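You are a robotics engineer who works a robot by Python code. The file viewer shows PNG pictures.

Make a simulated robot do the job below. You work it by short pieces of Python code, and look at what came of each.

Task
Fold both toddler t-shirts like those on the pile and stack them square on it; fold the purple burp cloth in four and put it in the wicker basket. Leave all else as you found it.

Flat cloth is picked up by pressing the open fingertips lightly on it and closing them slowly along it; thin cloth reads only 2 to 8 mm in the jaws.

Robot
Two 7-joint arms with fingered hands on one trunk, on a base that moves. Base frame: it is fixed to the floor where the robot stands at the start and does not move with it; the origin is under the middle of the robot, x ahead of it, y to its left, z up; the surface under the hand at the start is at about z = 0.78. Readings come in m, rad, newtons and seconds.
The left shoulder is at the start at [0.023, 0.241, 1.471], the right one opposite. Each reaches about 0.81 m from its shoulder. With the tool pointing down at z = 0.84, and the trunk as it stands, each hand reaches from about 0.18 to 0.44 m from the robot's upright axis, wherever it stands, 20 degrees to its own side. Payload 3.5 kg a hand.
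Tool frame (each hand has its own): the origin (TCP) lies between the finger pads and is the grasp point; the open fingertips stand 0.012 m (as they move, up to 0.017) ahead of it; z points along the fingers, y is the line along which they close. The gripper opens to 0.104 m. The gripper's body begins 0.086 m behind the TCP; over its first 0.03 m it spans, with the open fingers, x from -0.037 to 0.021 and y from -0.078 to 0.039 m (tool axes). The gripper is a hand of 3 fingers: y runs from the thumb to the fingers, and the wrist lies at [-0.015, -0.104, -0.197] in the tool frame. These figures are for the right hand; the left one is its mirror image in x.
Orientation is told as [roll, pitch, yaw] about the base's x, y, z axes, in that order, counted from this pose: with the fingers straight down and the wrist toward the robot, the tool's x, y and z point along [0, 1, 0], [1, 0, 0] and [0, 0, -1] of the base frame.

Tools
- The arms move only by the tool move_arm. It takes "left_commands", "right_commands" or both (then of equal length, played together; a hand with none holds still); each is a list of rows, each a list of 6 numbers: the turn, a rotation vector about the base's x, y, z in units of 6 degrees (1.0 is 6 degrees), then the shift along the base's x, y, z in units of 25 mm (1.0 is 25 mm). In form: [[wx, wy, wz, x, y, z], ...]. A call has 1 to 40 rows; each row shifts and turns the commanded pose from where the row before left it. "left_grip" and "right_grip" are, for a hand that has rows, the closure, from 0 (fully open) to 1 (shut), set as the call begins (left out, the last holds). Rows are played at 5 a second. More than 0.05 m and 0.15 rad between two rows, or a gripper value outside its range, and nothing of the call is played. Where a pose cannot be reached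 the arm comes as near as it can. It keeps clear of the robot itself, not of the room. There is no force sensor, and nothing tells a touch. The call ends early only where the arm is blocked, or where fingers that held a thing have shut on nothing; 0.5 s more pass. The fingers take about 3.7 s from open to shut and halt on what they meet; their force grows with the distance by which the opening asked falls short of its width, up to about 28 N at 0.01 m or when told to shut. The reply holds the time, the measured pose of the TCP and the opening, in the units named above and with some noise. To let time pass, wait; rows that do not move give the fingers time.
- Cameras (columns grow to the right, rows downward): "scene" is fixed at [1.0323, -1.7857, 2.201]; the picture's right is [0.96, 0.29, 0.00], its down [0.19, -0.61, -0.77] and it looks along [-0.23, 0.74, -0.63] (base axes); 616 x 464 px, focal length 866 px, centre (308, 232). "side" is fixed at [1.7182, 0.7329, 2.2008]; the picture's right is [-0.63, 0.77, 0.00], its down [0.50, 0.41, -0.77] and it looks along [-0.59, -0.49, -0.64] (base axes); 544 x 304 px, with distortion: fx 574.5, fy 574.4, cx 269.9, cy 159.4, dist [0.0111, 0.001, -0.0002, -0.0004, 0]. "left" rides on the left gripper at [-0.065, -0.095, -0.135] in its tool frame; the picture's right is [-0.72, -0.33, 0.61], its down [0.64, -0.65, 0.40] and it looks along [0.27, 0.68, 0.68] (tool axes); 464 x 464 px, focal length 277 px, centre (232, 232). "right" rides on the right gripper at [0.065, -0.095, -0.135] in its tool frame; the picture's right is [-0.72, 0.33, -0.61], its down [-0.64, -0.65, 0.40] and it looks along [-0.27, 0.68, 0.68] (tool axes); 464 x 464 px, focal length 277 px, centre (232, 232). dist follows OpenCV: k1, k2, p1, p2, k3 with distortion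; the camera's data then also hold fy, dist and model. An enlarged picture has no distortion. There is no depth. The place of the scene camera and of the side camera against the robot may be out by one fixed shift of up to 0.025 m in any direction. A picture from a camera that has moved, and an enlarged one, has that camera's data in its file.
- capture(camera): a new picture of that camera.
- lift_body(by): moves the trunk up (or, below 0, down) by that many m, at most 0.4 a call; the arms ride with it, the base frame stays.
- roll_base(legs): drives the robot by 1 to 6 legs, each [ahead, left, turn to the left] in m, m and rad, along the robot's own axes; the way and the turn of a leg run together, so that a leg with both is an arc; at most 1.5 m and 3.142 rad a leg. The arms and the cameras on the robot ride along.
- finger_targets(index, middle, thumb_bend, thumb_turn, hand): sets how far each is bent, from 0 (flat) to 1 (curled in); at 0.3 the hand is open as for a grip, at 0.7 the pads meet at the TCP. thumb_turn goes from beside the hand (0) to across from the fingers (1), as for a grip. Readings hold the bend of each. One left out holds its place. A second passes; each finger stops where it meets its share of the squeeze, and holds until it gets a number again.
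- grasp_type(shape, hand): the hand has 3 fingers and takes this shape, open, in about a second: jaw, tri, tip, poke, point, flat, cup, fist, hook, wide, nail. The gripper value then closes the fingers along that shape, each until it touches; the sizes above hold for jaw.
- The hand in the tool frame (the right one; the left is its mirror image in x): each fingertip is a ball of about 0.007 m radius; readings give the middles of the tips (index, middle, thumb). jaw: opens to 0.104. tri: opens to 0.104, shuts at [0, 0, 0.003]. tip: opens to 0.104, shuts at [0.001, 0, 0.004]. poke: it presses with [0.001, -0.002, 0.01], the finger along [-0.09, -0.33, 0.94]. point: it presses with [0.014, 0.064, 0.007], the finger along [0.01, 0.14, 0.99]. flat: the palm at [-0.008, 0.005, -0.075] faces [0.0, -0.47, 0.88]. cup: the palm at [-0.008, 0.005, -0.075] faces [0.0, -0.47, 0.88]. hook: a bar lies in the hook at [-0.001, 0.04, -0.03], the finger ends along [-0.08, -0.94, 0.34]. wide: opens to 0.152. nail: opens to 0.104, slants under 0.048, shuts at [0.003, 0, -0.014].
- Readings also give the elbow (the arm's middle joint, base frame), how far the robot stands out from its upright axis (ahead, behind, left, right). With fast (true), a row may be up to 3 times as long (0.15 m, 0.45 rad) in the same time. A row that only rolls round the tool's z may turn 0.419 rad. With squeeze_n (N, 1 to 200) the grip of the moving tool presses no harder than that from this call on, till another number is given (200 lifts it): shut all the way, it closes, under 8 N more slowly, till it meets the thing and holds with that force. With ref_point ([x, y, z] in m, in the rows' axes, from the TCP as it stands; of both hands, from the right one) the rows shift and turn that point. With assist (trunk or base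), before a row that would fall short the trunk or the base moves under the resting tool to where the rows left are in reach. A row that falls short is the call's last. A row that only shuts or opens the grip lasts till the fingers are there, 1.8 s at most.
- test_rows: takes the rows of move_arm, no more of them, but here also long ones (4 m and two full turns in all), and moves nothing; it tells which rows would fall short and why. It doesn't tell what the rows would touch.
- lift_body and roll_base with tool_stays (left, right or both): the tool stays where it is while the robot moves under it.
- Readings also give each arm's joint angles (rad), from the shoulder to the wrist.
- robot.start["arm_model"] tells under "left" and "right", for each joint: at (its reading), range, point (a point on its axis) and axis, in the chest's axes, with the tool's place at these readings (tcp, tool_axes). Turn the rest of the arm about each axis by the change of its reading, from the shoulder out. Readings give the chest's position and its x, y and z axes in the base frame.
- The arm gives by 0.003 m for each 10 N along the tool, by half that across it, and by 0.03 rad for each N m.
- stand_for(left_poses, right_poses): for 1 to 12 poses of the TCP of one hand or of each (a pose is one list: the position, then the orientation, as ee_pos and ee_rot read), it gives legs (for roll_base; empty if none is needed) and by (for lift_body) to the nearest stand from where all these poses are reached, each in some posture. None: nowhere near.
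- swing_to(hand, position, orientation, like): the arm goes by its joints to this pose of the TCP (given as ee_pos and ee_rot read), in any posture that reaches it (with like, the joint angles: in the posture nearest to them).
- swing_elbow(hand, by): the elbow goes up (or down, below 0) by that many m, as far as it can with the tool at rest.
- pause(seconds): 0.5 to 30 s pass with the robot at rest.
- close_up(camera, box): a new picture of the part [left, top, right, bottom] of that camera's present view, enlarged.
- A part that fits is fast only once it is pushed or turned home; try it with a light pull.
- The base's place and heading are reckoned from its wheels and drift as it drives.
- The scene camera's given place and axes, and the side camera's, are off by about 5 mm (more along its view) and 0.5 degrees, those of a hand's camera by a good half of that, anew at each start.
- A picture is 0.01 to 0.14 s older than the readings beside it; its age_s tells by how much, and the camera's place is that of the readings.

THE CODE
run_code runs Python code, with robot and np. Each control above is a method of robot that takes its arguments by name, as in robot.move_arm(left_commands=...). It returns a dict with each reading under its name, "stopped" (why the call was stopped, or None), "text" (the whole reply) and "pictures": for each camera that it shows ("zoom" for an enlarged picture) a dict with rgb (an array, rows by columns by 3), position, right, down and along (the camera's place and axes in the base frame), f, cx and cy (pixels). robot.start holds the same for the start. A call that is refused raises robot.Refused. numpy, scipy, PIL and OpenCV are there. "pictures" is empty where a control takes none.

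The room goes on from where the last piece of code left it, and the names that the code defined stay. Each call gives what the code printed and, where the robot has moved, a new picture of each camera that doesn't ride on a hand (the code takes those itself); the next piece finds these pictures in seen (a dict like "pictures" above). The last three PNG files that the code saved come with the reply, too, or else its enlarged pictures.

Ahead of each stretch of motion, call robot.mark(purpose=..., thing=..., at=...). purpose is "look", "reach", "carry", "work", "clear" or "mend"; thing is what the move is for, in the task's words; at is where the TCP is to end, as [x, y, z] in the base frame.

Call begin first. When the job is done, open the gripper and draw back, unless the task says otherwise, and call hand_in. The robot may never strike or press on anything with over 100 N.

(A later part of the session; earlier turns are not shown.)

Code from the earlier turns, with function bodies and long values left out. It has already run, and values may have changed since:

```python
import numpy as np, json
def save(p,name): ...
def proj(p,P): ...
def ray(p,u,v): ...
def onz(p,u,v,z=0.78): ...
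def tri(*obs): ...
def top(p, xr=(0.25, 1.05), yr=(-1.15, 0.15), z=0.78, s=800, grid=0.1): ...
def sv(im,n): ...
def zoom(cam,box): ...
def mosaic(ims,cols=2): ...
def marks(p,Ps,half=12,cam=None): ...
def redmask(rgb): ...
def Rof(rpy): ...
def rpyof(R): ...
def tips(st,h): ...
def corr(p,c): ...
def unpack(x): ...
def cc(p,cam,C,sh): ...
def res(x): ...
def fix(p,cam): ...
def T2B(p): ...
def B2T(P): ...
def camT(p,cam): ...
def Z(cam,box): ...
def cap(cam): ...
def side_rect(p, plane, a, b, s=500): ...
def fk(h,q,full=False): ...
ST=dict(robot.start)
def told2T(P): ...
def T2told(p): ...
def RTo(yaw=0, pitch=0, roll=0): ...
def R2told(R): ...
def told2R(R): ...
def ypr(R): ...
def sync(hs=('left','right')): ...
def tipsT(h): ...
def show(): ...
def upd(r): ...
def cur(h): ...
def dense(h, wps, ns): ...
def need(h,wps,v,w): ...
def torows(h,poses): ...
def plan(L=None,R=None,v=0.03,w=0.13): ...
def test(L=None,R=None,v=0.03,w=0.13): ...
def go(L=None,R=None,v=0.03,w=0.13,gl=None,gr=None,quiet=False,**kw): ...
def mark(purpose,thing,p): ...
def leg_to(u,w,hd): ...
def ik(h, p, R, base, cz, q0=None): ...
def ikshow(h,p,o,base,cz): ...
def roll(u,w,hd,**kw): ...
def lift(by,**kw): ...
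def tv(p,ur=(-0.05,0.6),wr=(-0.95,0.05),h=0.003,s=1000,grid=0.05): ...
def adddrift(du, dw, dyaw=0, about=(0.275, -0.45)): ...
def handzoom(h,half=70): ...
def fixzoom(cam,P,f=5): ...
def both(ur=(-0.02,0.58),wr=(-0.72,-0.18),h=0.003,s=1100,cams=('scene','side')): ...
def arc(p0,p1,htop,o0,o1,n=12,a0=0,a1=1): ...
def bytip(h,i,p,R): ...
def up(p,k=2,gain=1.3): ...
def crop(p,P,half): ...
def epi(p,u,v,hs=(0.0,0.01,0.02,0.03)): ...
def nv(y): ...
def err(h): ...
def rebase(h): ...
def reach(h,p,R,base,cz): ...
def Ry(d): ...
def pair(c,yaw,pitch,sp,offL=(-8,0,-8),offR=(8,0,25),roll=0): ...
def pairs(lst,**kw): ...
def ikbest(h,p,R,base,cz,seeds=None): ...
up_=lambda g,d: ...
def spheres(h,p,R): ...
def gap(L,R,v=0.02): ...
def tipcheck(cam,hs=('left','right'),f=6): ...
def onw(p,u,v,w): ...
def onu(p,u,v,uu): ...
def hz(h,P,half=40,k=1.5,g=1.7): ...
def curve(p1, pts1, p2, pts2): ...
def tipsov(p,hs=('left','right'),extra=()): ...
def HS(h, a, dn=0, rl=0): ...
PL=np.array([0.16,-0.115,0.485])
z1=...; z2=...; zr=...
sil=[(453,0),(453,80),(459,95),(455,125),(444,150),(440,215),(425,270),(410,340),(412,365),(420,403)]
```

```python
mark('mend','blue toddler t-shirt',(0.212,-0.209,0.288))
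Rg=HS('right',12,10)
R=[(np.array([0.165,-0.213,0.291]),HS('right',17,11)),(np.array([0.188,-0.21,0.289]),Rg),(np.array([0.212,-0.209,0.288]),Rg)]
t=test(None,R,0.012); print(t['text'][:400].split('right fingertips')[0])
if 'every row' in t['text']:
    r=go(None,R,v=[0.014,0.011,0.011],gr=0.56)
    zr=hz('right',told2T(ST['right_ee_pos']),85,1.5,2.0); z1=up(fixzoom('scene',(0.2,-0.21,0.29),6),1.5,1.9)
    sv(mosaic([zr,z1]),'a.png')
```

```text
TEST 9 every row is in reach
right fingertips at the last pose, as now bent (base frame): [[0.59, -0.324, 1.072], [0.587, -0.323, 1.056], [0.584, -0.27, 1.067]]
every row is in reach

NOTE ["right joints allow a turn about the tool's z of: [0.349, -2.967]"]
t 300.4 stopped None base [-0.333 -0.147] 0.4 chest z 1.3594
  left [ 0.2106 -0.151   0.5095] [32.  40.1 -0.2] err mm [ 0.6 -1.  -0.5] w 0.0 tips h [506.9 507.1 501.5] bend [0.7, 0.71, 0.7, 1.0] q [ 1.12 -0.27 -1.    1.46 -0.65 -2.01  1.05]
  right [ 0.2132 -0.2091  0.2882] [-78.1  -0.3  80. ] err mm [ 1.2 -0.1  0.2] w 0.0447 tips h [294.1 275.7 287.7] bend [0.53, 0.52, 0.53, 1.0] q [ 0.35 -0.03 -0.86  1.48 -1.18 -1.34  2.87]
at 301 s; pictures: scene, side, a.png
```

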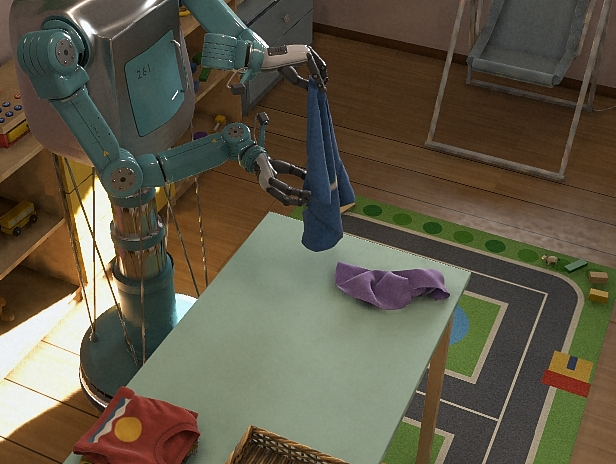

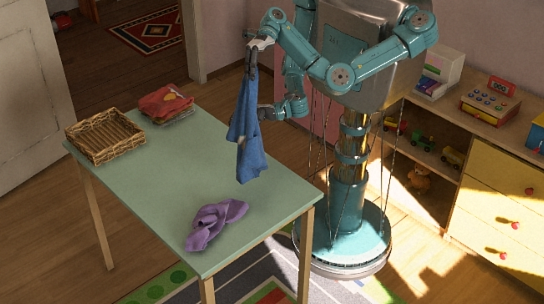

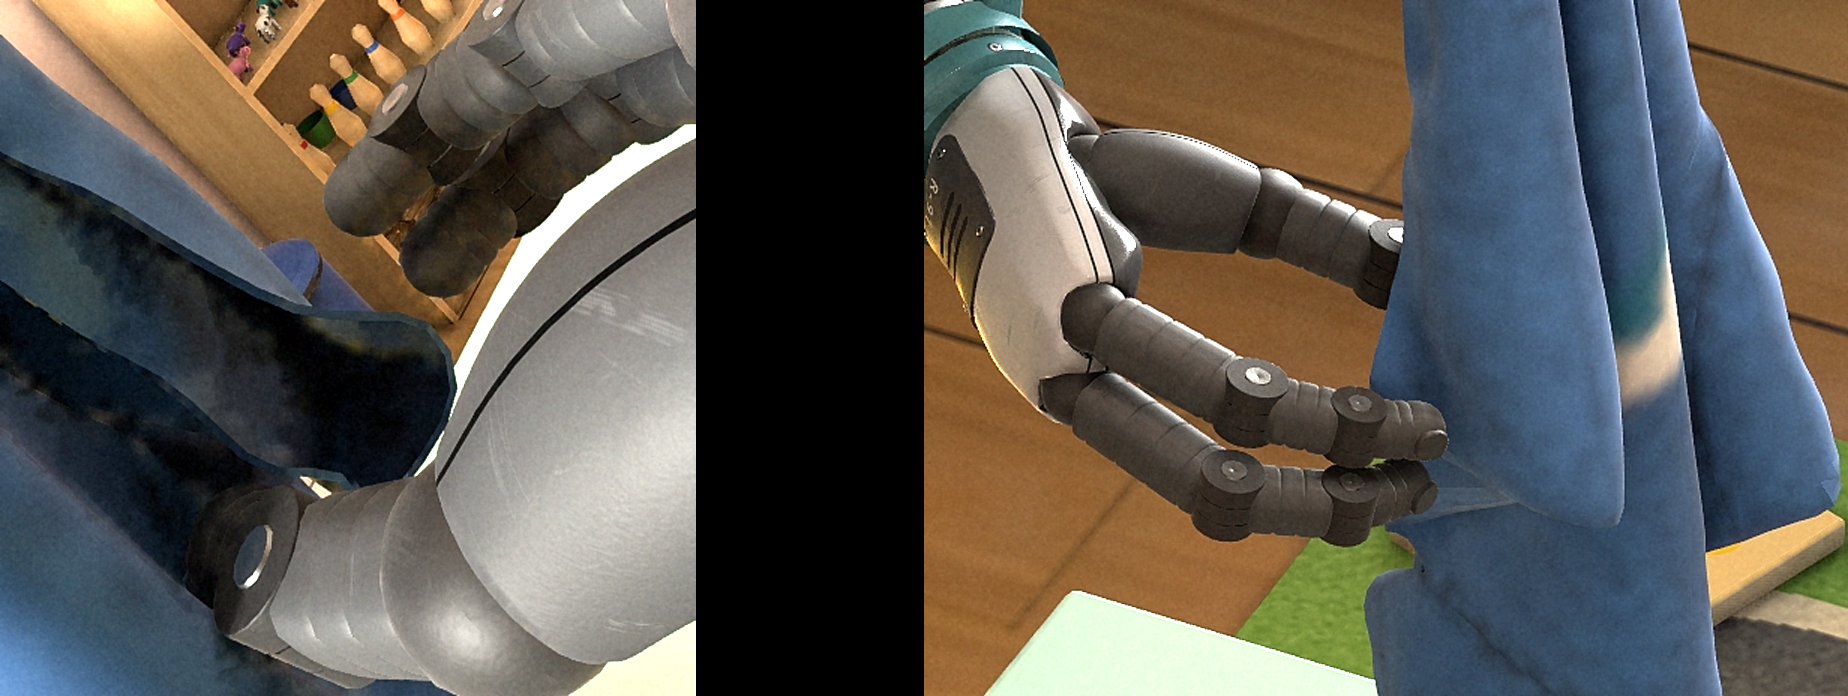

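```python
p0=np.array([0.217,-0.2095,0.288])
r=go(None,[(p0,Rg)]*9,v=0.01,gr=1,quiet=True)
zr0=hz('right',told2T(ST['right_ee_pos']),85,1.5,2.0)
mark('work','blue toddler t-shirt',(0.18,-0.28,0.46))
L=[(np.array([0.205,-0.12,0.505]),RTo(20,42,0)),(np.array([0.195,-0.085,0.49]),RTo(4,46,0)),(np.array([0.185,-0.06,0.46]),RTo(-10,50,0))]
R=[(np.array([0.21,-0.245,0.32]),HS('right',16,18,25)),(np.array([0.198,-0.28,0.385]),HS('right',14,30,60)),(np.array([0.185,-0.292,0.46]),RTo(10,50,0))]
print([round(np.linalg.norm(a[0]-b[0]),3) for a,b in zip(L,R)])
t=test(L,R,0.02); print(t['text'][:400].split('left fingertips')[0], gap(L,R))
if 'every row' in t['text']:
    r=go(L,R,v=0.022)
    z1=up(fixzoom('scene',(0.18,-0.18,0.25),1.9),1.3,1.6); z2=up(fixzoom('side',(0.18,-0.18,0.25),1.8),1.8,1.6)
    sv(mosaic([z1,z2]),'a.png')
    l=cap('left'); rr=cap('right'); sv(mosaic([up(l,1.5,1.6),up(rr,1.5,1.6)]),'c.png')
```

```text
NOTE ["right joints allow a turn about the tool's z of: [0.349, -2.967]"]
[np.float64(0.223), np.float64(0.221), np.float64(0.232)]
TEST 13 every row is in reach
left fingertips at the last pose, as now bent (base frame): [[0.578, -0.154, 1.237], [0.585, -0.138, 1.237], [0.575, -0.144, 1.231]]
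right fingertips at the last pose, as now bent (base frame): [[0.549, -0.369, 1.238], [0.549, -0.387, 1.237], [0.543, -0.376, 1.231]]
min gap 0.065 at row 9 of 13 [0, 0]
every row is in reach
 0.06479146805192515
NOTE ["left joints allow a turn about the tool's z of: [5.585, -1.571]", "right joints allow a turn about the tool's z of: [1.745, -1.222]"]
t 308.6 stopped None base [-0.333 -0.147] 0.4 chest z 1.3597
  left [ 0.1859 -0.0601  0.4599] [-9.6 49.9 -0.3] err mm [ 0.9 -0.1 -0.1] w 0.0 tips h [458.4 458.4 451.4] bend [0.71, 0.71, 0.7, 1.0] q [ 0.81  0.59 -1.    2.27 -0.27 -1.26  1.1 ]
  right [ 0.1858 -0.2915  0.4599] [ 9.7 50.2  0.5] err mm [ 0.8  0.5 -0.1] w 0.0 tips h [457.6 457.7 452.9] bend [0.71, 0.71, 0.7, 1.0] q [ 0.79  0.83 -0.95  2.34 -0.21 -1.14  1.2 ]
at 311 s; pictures: scene, side, a.png, c.png
```

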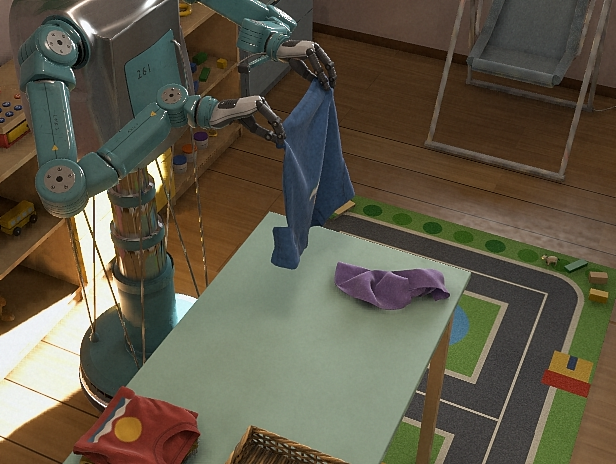

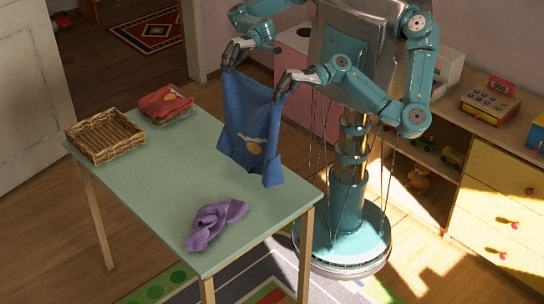

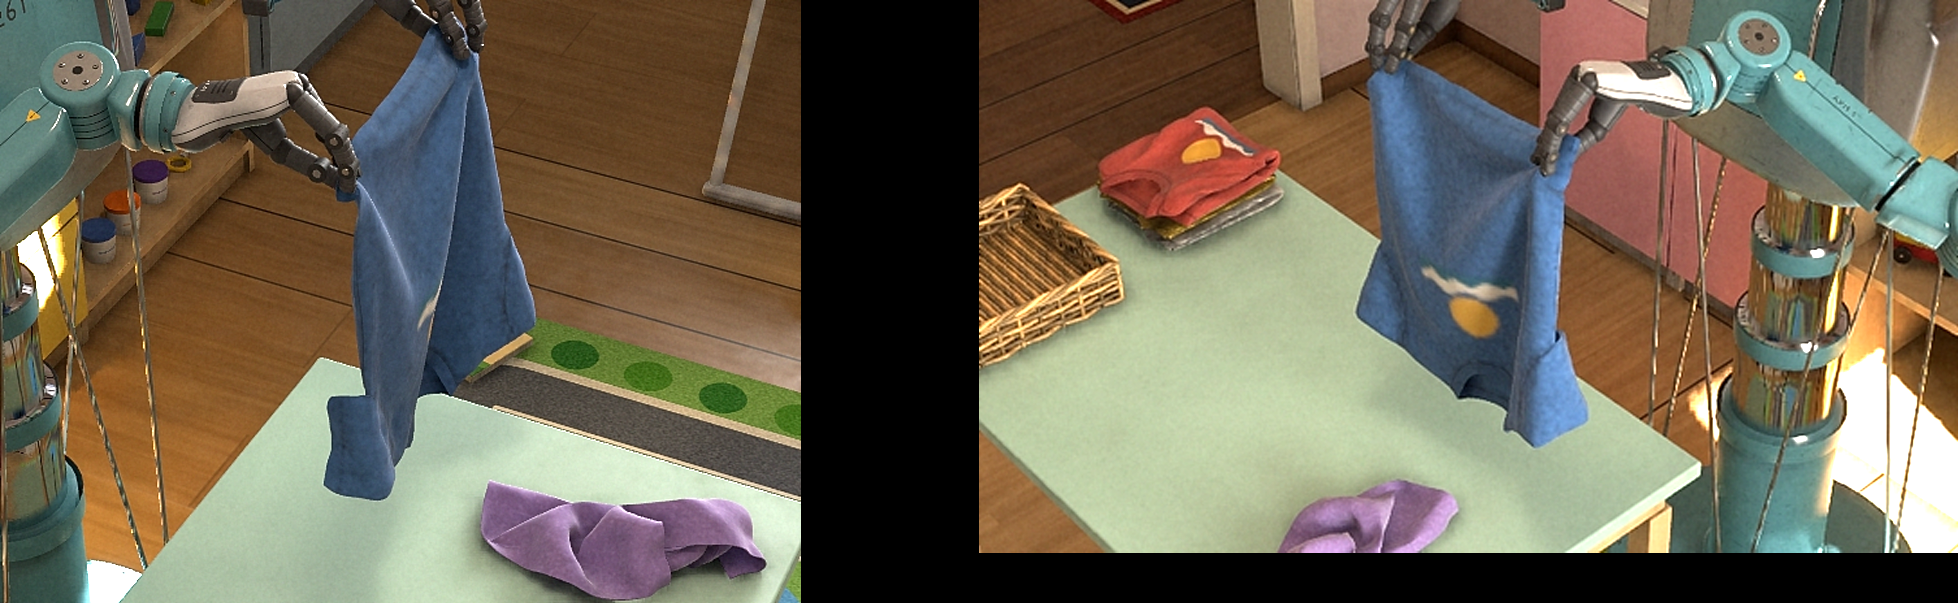

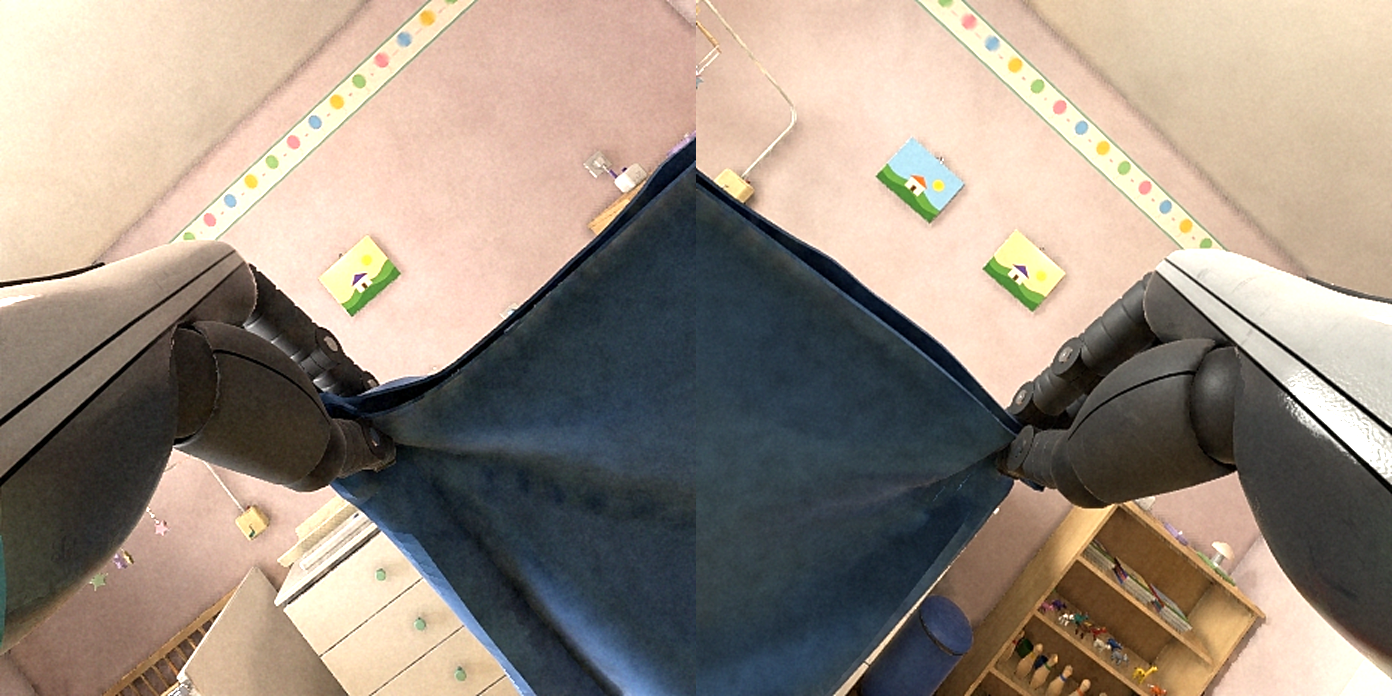

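```python
L=[(np.array([0.17,-0.047,0.455]),RTo(0,28,0))]
R=[(np.array([0.17,-0.295,0.455]),RTo(6,30,0))]
t=test(L,R,0.01); print(t['text'][:400].split('left fingertips')[0], gap(L,R))
if 'every row' in t['text']:
    r=go(L,R,v=0.008,w=0.08)
    z1=up(fixzoom('scene',(0.18,-0.18,0.25),1.9),1.3,1.6); z2=up(fixzoom('side',(0.18,-0.18,0.25),1.8),1.8,1.6)
    sv(mosaic([z1,z2]),'a.png')
    l=cap('left'); rr=cap('right'); sv(mosaic([up(l,1.5,1.9),up(rr,1.5,1.9)]),'c.png')
```

```text
TEST 4 every row is in reach
left fingertips at the last pose, as now bent (base frame): [[0.565, -0.139, 1.232], [0.569, -0.122, 1.231], [0.558, -0.129, 1.228]]
right fingertips at the last pose, as now bent (base frame): [[0.531, -0.37, 1.232], [0.532, -0.388, 1.231], [0.525, -0.378, 1.228]]
min gap 0.086 at row 3 of 4 [0, 0]
every row is in reach
 0.08638012523042082
NOTE ["left joints allow a turn about the tool's z of: [4.363, -0.349]", "right joints allow a turn about the tool's z of: [0.524, -4.363]"]
t 314.8 stopped None base [-0.333 -0.147] 0.4 chest z 1.3599
  left [ 0.1701 -0.0472  0.4554] [-0.1 28.   0.2] err mm [ 0.1 -0.2  0.4] w 0.0 tips h [451.7 452.  448.5] bend [0.71, 0.71, 0.7, 1.0] q [ 0.98  0.43 -0.9   2.22  0.11 -1.76  0.98]
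  right [ 0.1708 -0.2942  0.4554] [ 6.1 30.2  0.1] err mm [0.8 0.8 0.4] w 0.0 tips h [452.3 452.  449.6] bend [0.71, 0.71, 0.7, 1.0] q [ 1.    0.75 -0.92  2.32  0.29 -1.5   1.06]
at 316 s; pictures: scene, side, a.png, c.png
```

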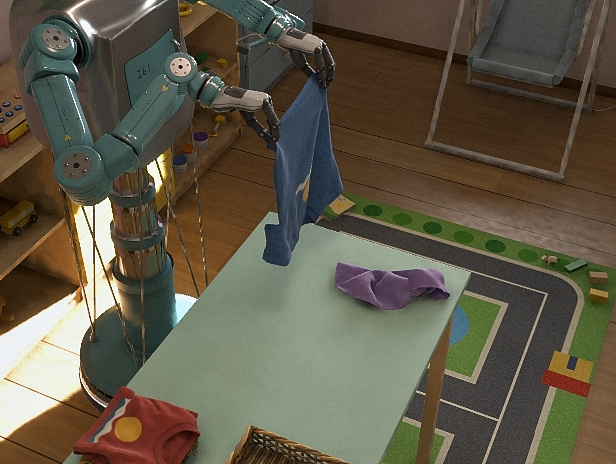

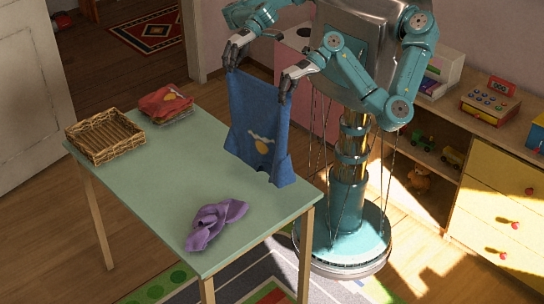

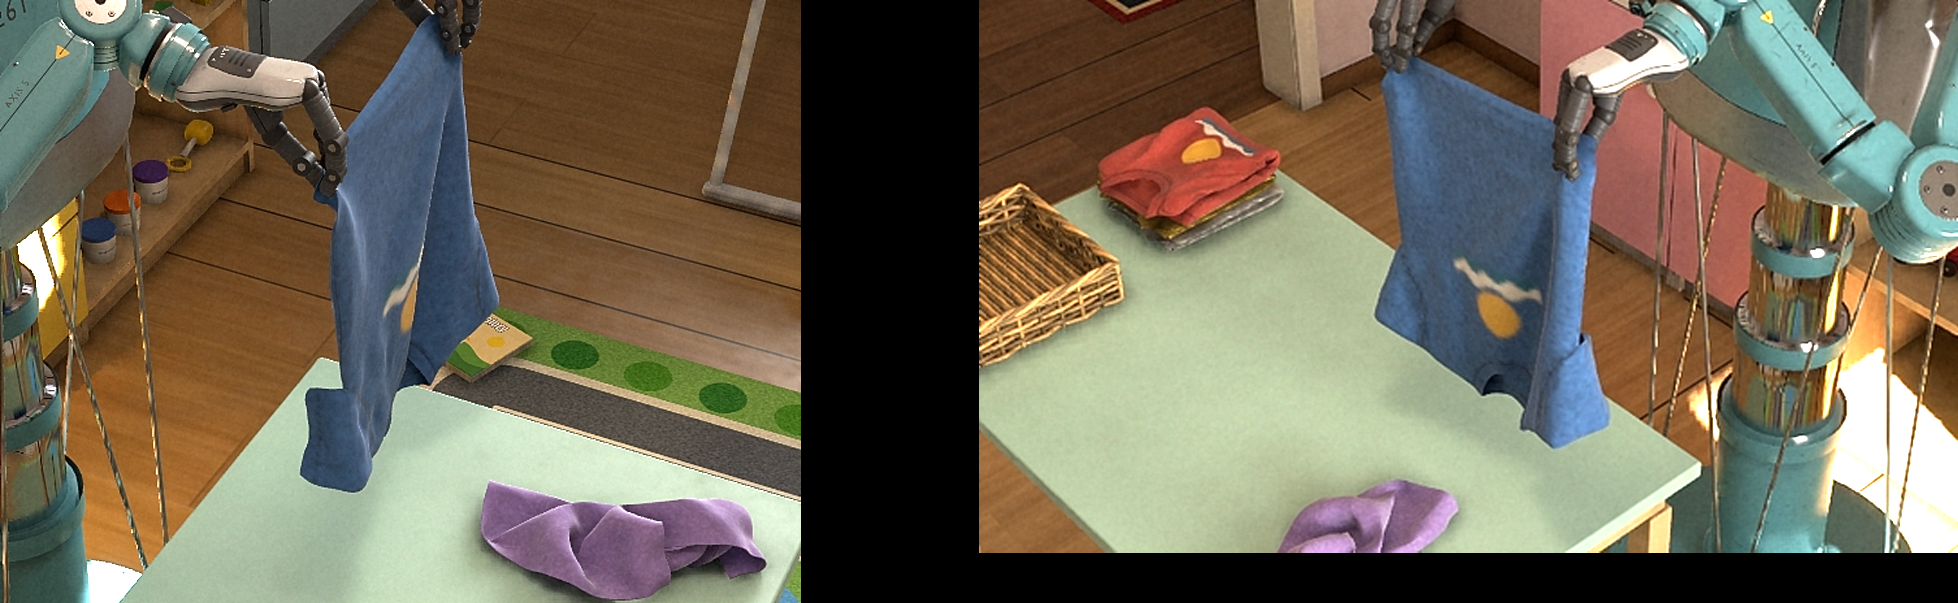

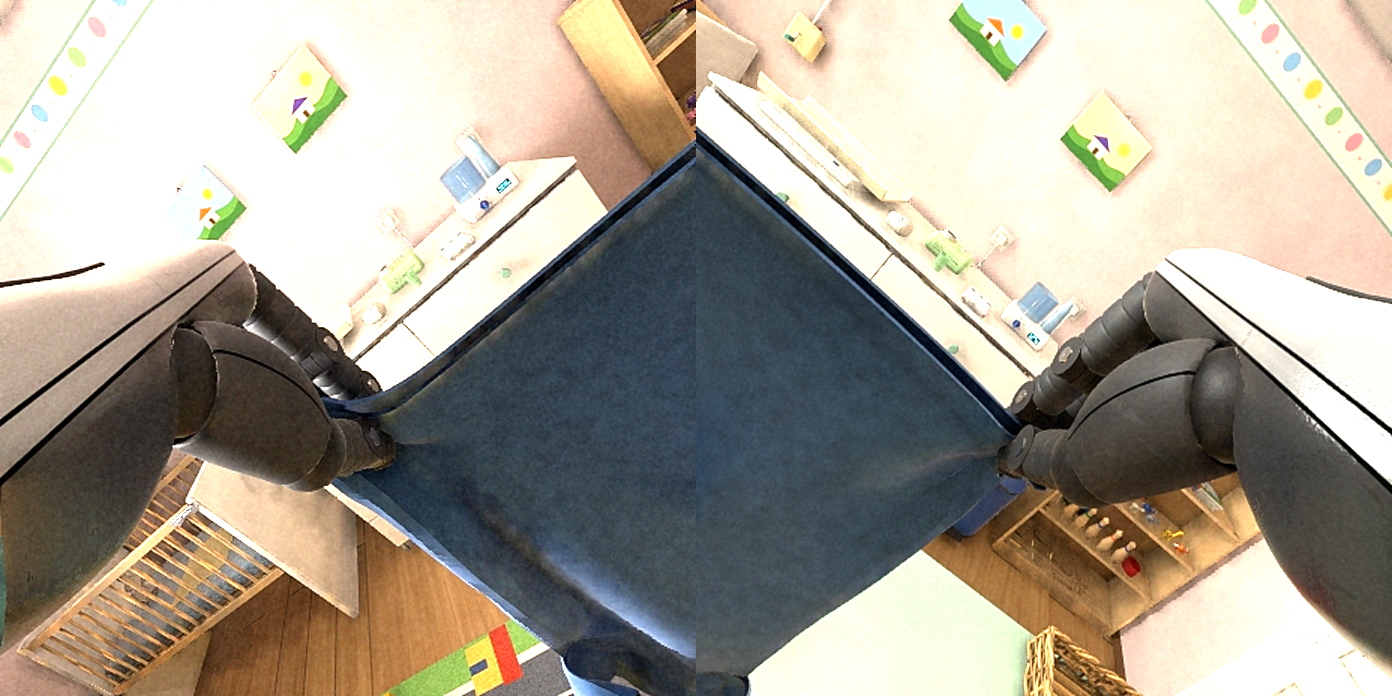

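```python
z1=up(fixzoom('scene',(0.16,-0.17,0.13),3.2),2,1.8); z2=up(fixzoom('side',(0.16,-0.17,0.13),3.2),2.4,1.6)
sv(z1['rgb'],'a.png'); sv(z2['rgb'],'b.png')
```

```text
at 316 s; pictures: a.png, b.png
```

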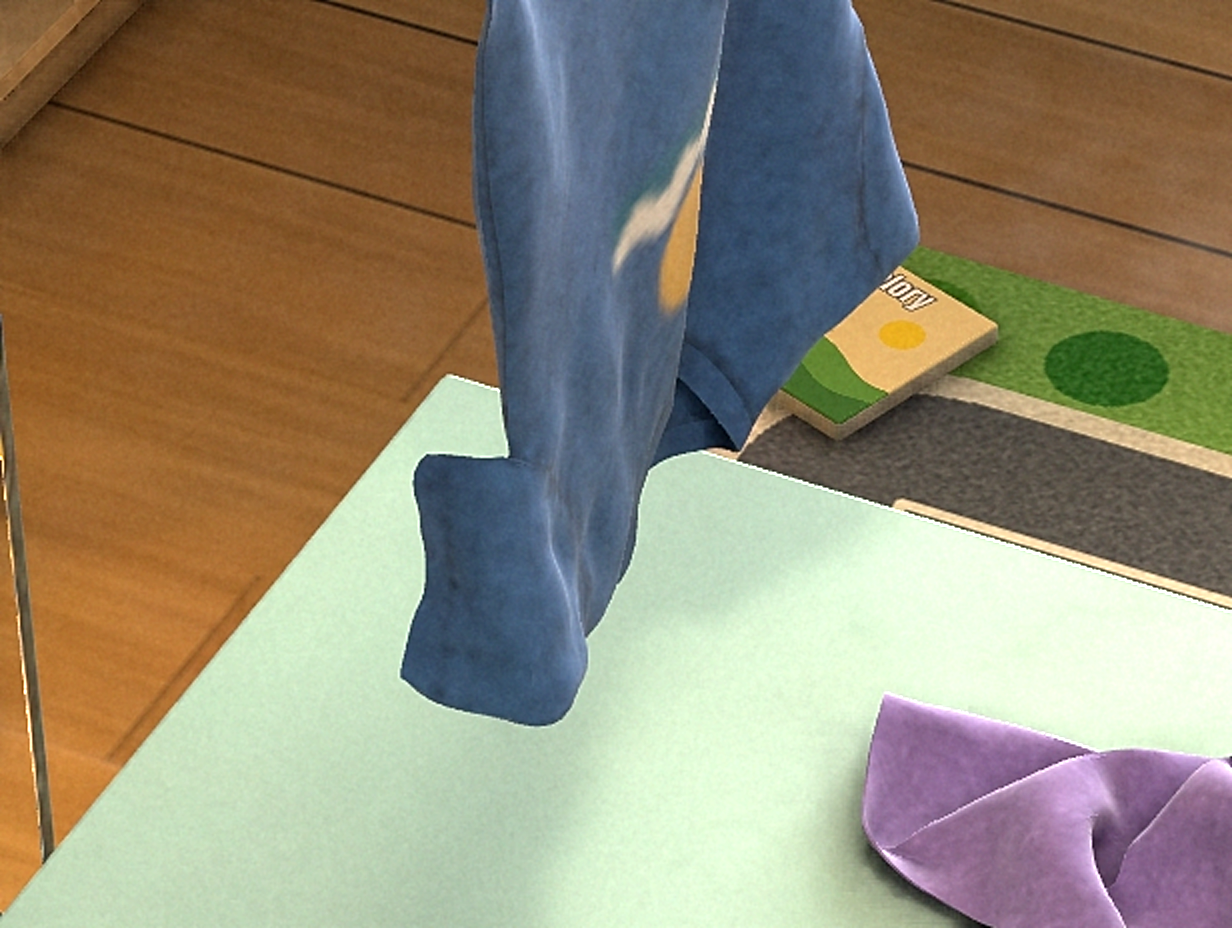

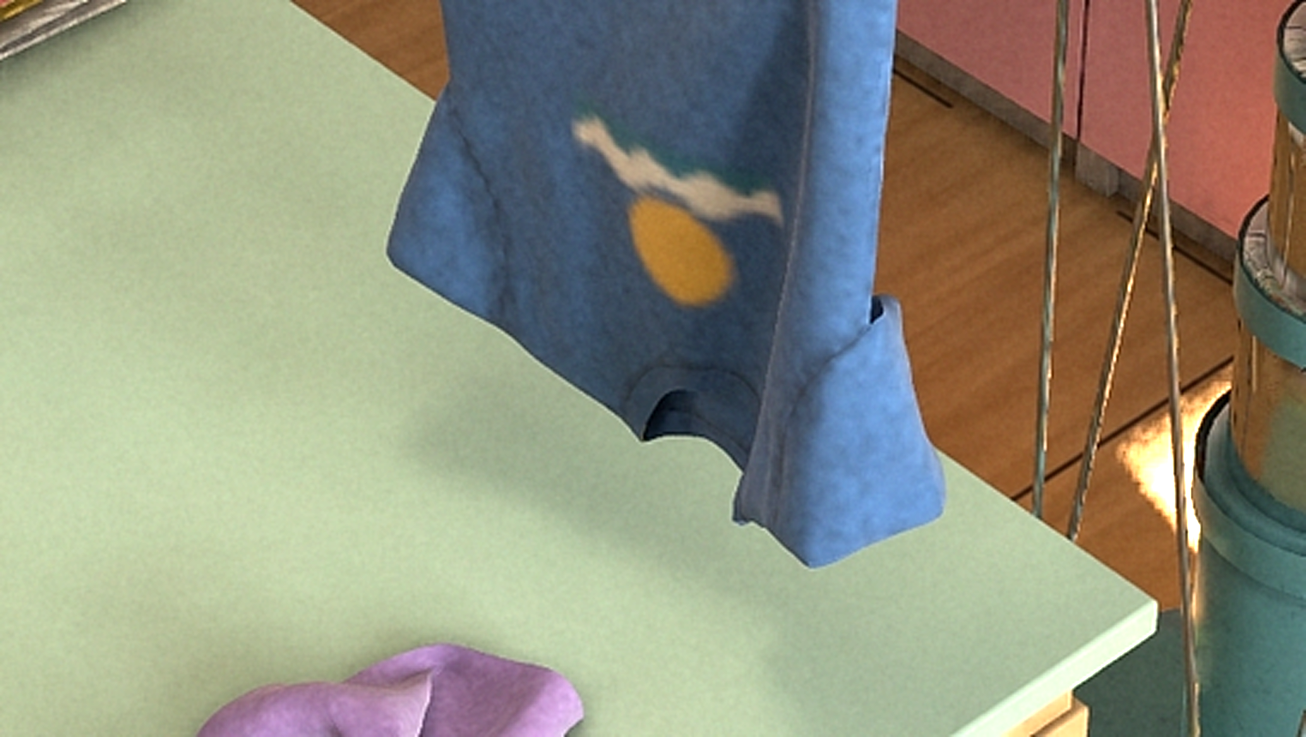

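```python
print('L neck',tri((z1,738,450),(z2,737,520)))
print('L sh',tri((z1,917,240),(z2,812,567)))
print('R sh',tri((z1,570,715),(z2,389,258)))
print('R neck',epi(z2,644,440,(0.07,0.08,0.09)))
print('L tip',epi(z2,944,510,(0.1,0.12,0.14)))
print('R tip',epi(z1,403,678,(0.12,0.14,0.16)))
print('sun',tri((z1,670,312),(z2,692,305)), tri((z1,615,270),(z2,575,130)))
```

```text
L neck (array([ 0.17690685, -0.10018571,  0.09398831]), [np.float64(0.000342680144070189), np.float64(0.00034268014407018747)])
L sh (array([ 0.21301025, -0.0139491 ,  0.14717495]), [np.float64(0.00011070426649183586), np.float64(0.000110704266491793)])
R sh (array([ 0.20608522, -0.30807535,  0.13707552]), [np.float64(0.0011312341181474446), np.float64(0.0011312341181473231)])
R neck [[ 0.1527 -0.1898  0.07  ]
 [ 0.1602 -0.1812  0.08  ]
 [ 0.1678 -0.1726  0.09  ]]
L tip [[ 0.1082 -0.0374  0.1   ]
 [ 0.1243 -0.0222  0.12  ]
 [ 0.1405 -0.0069  0.14  ]]
R tip [[ 0.1363 -0.2991  0.12  ]
 [ 0.1472 -0.3192  0.14  ]
 [ 0.1582 -0.3394  0.16  ]]
sun (array([ 0.16654107, -0.14200099,  0.1868749 ]), [np.float64(0.0014014166419989648), np.float64(0.0014014166419989591)]) (array([ 0.17586674, -0.20706269,  0.25288531]), [np.float64(0.0007913042589278845), np.float64(0.0007913042589282931)])
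at 316 s; pictures: none, as the robot has not moved
```

```python
mark('carry','blue toddler t-shirt',(0.39,-0.42,0.03))
roll(-0.465,-0.412,0); sync()
lift(-0.08); sync()
z1=up(fixzoom('scene',(0.05,-0.43,0.17),2.2),1.3,1.6); z2=up(fixzoom('side',(0.05,-0.43,0.17),2.2),1.8,1.6)
sv(mosaic([z1,z2]),'a.png')
sv(mosaic([tipcheck('scene',('left',)),tipcheck('side',('left',))]),'b.png')
```

```text
t 318.9 stopped None base [-0.462 -0.415] -0.4 chest z 1.36
  left [ 0.0352 -0.3175  0.4557] [-0.7 28.1  0.2] err mm [0. 0. 0.] w 0.0 tips h [452.  452.3 448.8] bend [0.71, 0.71, 0.7, 1.0] q [ 0.98  0.43 -0.9   2.22  0.11 -1.76  0.98]
  right [ 0.0334 -0.5645  0.4552] [ 5.5 30.3  0.2] err mm [0. 0. 0.] w 0.0 tips h [452.2 451.7 449.3] bend [0.71, 0.71, 0.7, 1.0] q [ 1.    0.75 -0.92  2.32  0.28 -1.5   1.06]
t 320.7 stopped None base [-0.462 -0.415] -0.4 chest z 1.2805
  left [ 0.0342 -0.3172  0.3769] [-0.7 28.1  0.1] err mm [0. 0. 0.] w 0.0 tips h [373.2 373.5 370. ] bend [0.71, 0.71, 0.7, 1.0] q [ 0.74  0.16 -0.62  2.28 -0.14 -1.8   0.58]
  right [ 0.033  -0.5638  0.3767] [ 5.6 30.3  0.1] err mm [0. 0. 0.] w 0.0 tips h [373.6 373.3 370.8] bend [0.71, 0.71, 0.7, 1.0] q [ 0.74  0.5  -0.57  2.38  0.16 -1.62  0.71]
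at 323 s; pictures: scene, side, a.png, b.png
```

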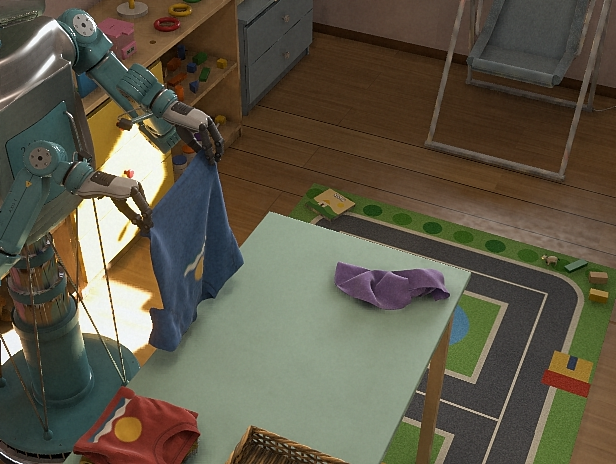

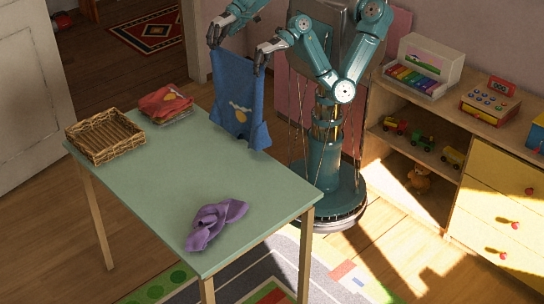

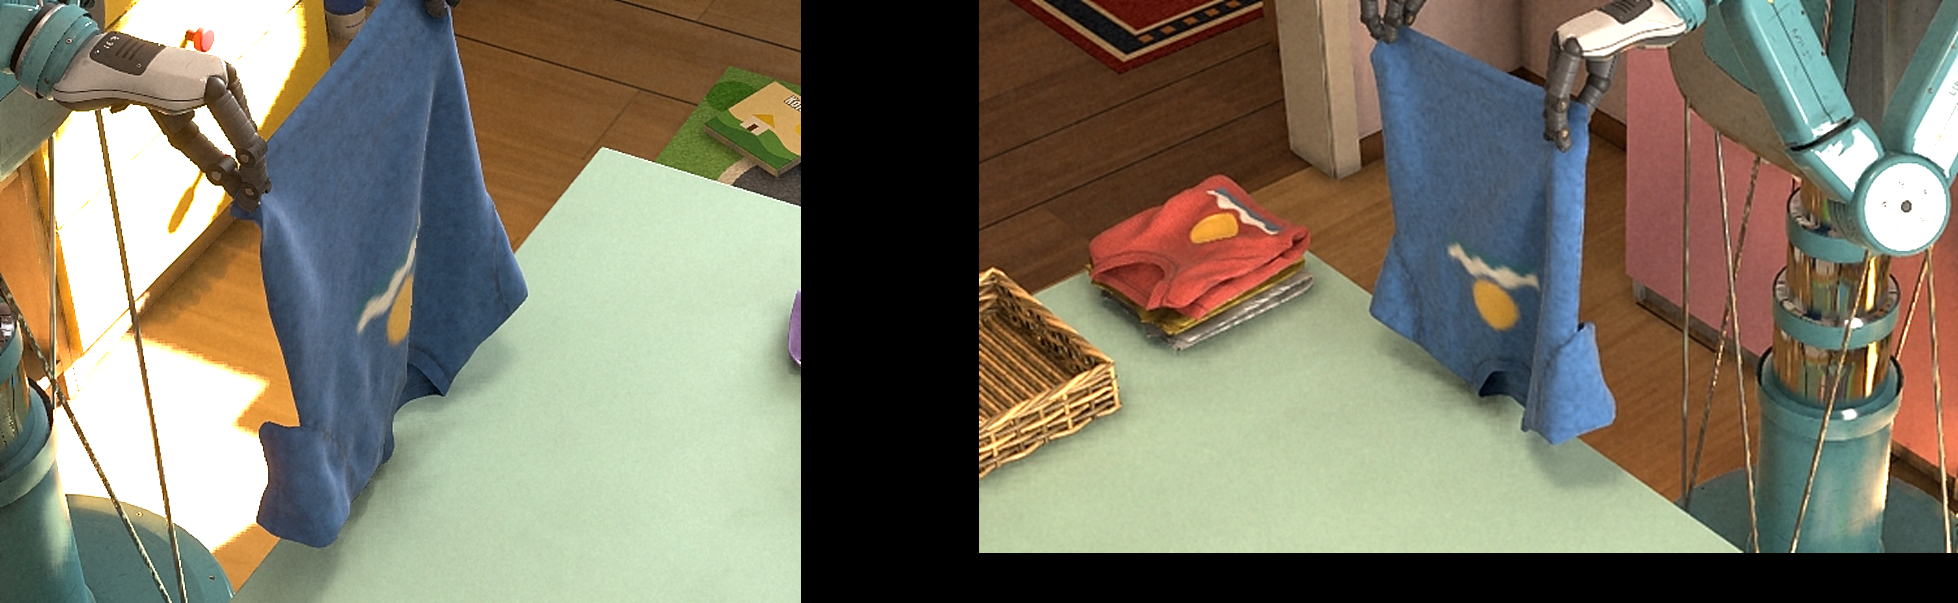

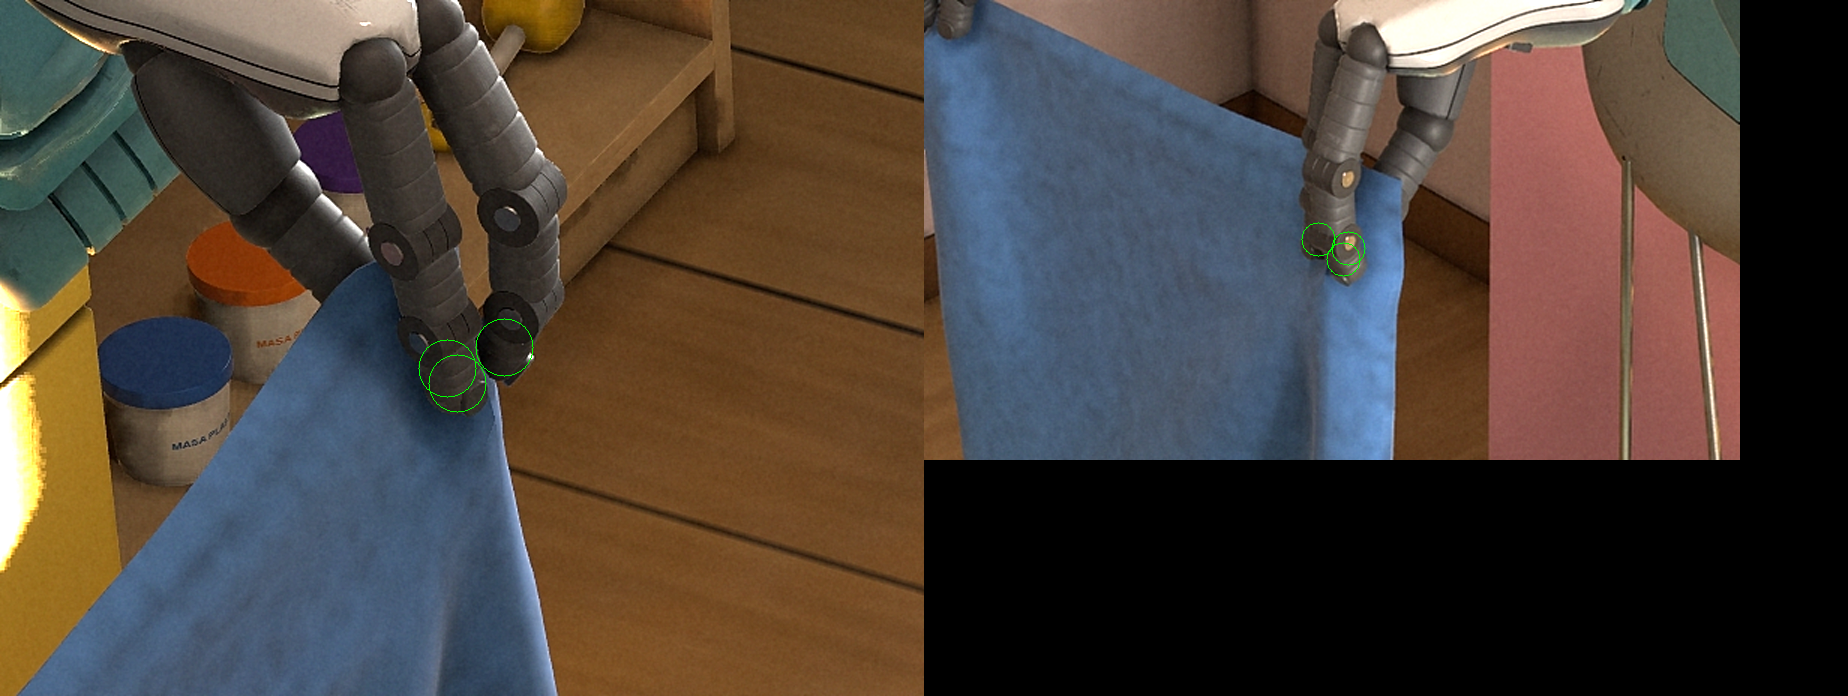

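```python
def hem(u,h,p,c=-0.432,sp=0.247,du=0):
    return (np.array([u+du,c+sp/2,h]),RTo(0,p,0)),(np.array([u-du,c-sp/2,h+0.004]),RTo(4,p,0))
P=[hem(0.055,0.357,28,-0.439),hem(0.10,0.325,28,-0.436),hem(0.16,0.28,28,-0.432),hem(0.215,0.228,28,-0.429),hem(0.255,0.185,28,-0.427)]
L=[p[0] for p in P]; R=[p[1] for p in P]
t=test(L,R,0.016); print(t['text'][:400].split('left fingertips')[0], gap(L,R))
if 'every row' in t['text']:
    r=go(L,R,v=0.016)
    z1=up(fixzoom('scene',(0.15,-0.43,0.07),2.4),1.5,1.6); z2=up(fixzoom('side',(0.15,-0.43,0.07),2.6),1.8,1.6)
    sv(mosaic([z1,z2]),'a.png')
```

```text
TEST 20 every row is in reach
left fingertips at the last pose, as now bent (base frame): [[0.615, -0.404, 0.959], [0.619, -0.387, 0.959], [0.608, -0.394, 0.956]]
right fingertips at the last pose, as now bent (base frame): [[0.581, -0.635, 0.963], [0.58, -0.653, 0.962], [0.573, -0.642, 0.96]]
min gap 0.080 at row 13 of 16 [0, 0]
every row is in reach
 0.07956170252929898
NOTE ["left joints allow a turn about the tool's z of: [0.524, -0.873]", "right joints allow a turn about the tool's z of: [1.047, -0.524]"]
t 327.7 stopped None base [-0.462 -0.415] -0.4 chest z 1.2802
  left [ 0.2566 -0.3023  0.1824] [-0.2 28.   0.1] err mm [ 1.6  1.2 -2.6] w 0.0 tips h [178.7 179.  175.5] bend [0.71, 0.71, 0.7, 1.0] q [ 0.91  0.1  -0.71  0.99 -0.19 -0.71  0.85]
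  right [ 0.2552 -0.5505  0.1876] [ 3.9 28.2 -0.1] err mm [ 0.2  0.  -1.4] w 0.0 tips h [184.4 184.1 181.9] bend [0.71, 0.71, 0.7, 1.0] q [ 0.89  0.18 -0.68  1.06 -0.04 -0.66  0.69]
at 328 s; pictures: scene, side, a.png
```

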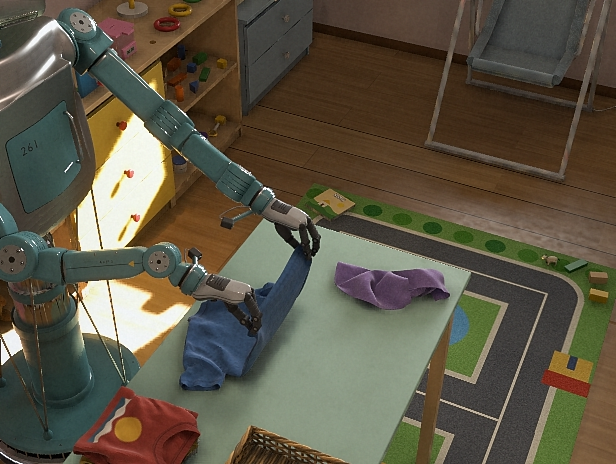

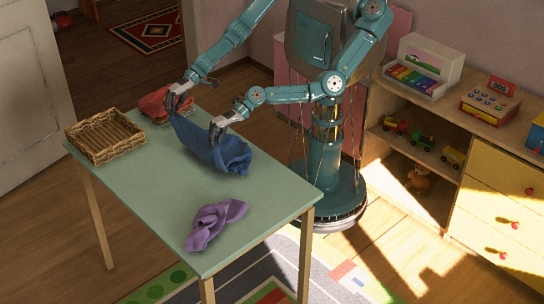

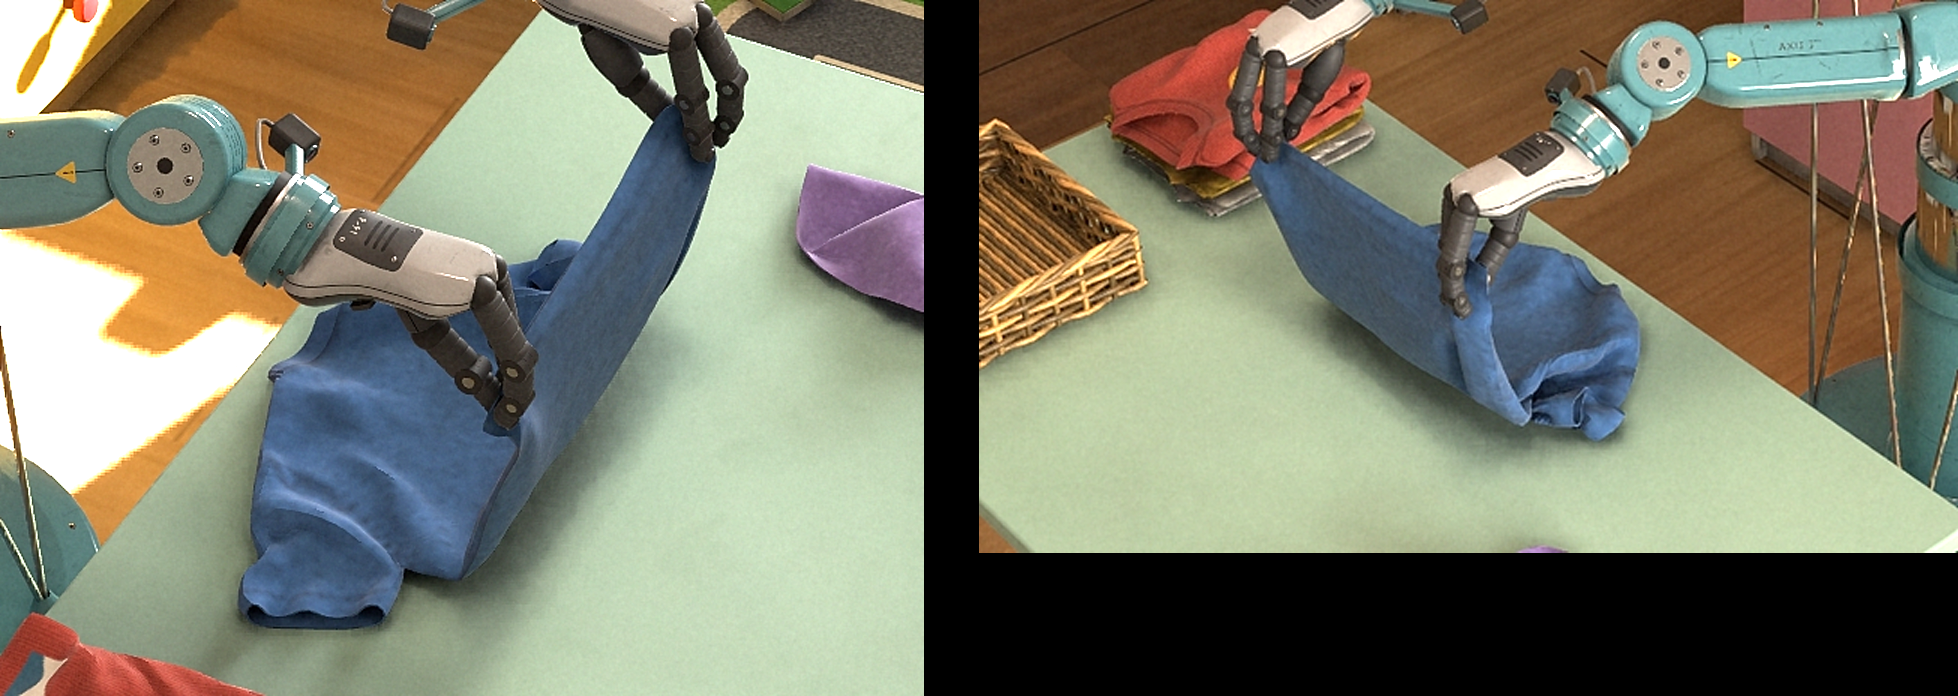

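```python
roll(-0.19,-0.435,0,tool_stays='both'); sync()
P=[hem(0.30,0.145,20,-0.427),hem(0.345,0.095,10,-0.427),hem(0.378,0.05,0,-0.427),hem(0.392,0.024,-6,-0.427)]
L=[p[0] for p in P]; R=[p[1] for p in P]; R[-1]=(R[-1][0]-[0,0,0.004],R[-1][1])
t=test(L,R,0.014); print(t['text'][:400].split('left fingertips')[0], gap(L,R))
if 'every row' in t['text']:
    r=go(L,R,v=0.014)
    z1=up(fixzoom('scene',(0.22,-0.43,0.03),2.4),1.5,1.6); z2=up(fixzoom('side',(0.22,-0.43,0.03),2.6),1.8,1.6)
    sv(mosaic([z1,z2]),'a.png')
    sv(both((-0.02,0.5),(-0.72,-0.16),0.005,1200),'b.png')
```

```text
t 334.2 stopped None base [-0.194 -0.432] 0.1 chest z 1.28
  left [ 0.2548 -0.3064  0.1829] [-0.1 28.1  0.2] err mm [-0.2 -2.9 -2.1] w 0.0 tips h [179.2 179.5 176. ] bend [0.71, 0.71, 0.7, 1.0] q [ 0.21  0.46 -0.77  2.24 -0.45 -1.26  0.94]
  right [ 0.2525 -0.5545  0.187 ] [ 3.6 27.9 -0.2] err mm [-2.5 -4.  -2. ] w 0.0 tips h [183.8 183.5 181.3] bend [0.71, 0.71, 0.7, 1.0] q [ 0.18  0.45 -0.73  2.26 -0.4  -1.21  0.85]
TEST 17 every row is in reach
left fingertips at the last pose, as now bent (base frame): [[0.746, -0.424, 0.799], [0.75, -0.406, 0.798], [0.739, -0.414, 0.801]]
right fingertips at the last pose, as now bent (base frame): [[0.714, -0.654, 0.799], [0.713, -0.671, 0.798], [0.706, -0.661, 0.801]]
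min gap 0.075 at row 12 of 13 [0, 0]
every row is in reach
 0.07484117536770801
NOTE ["left joints allow a turn about the tool's z of: [0.873, -0.873]", "right joints allow a turn about the tool's z of: [0.873, -0.873]"]
t 338.1 stopped None base [-0.194 -0.432] 0.1 chest z 1.2802
  left [ 0.3922 -0.3036  0.0241] [-0. -6.  0.] err mm [ 0.2 -0.1  0.1] w 0.0 tips h [19.8 18.6 21.6] bend [0.71, 0.71, 0.7, 1.0] q [ 0.76  0.14 -0.73  0.99  0.24 -1.02  0.59]
  right [ 0.392  -0.549   0.0244] [ 3.8 -6.   0.1] err mm [0.  1.5 0.4] w 0.0 tips h [20.1 19.5 22.3] bend [0.71, 0.71, 0.7, 1.0] q [ 0.76  0.11 -0.71  0.96  0.24 -1.    0.51]
at 338 s; pictures: scene, side, a.png, b.png
```

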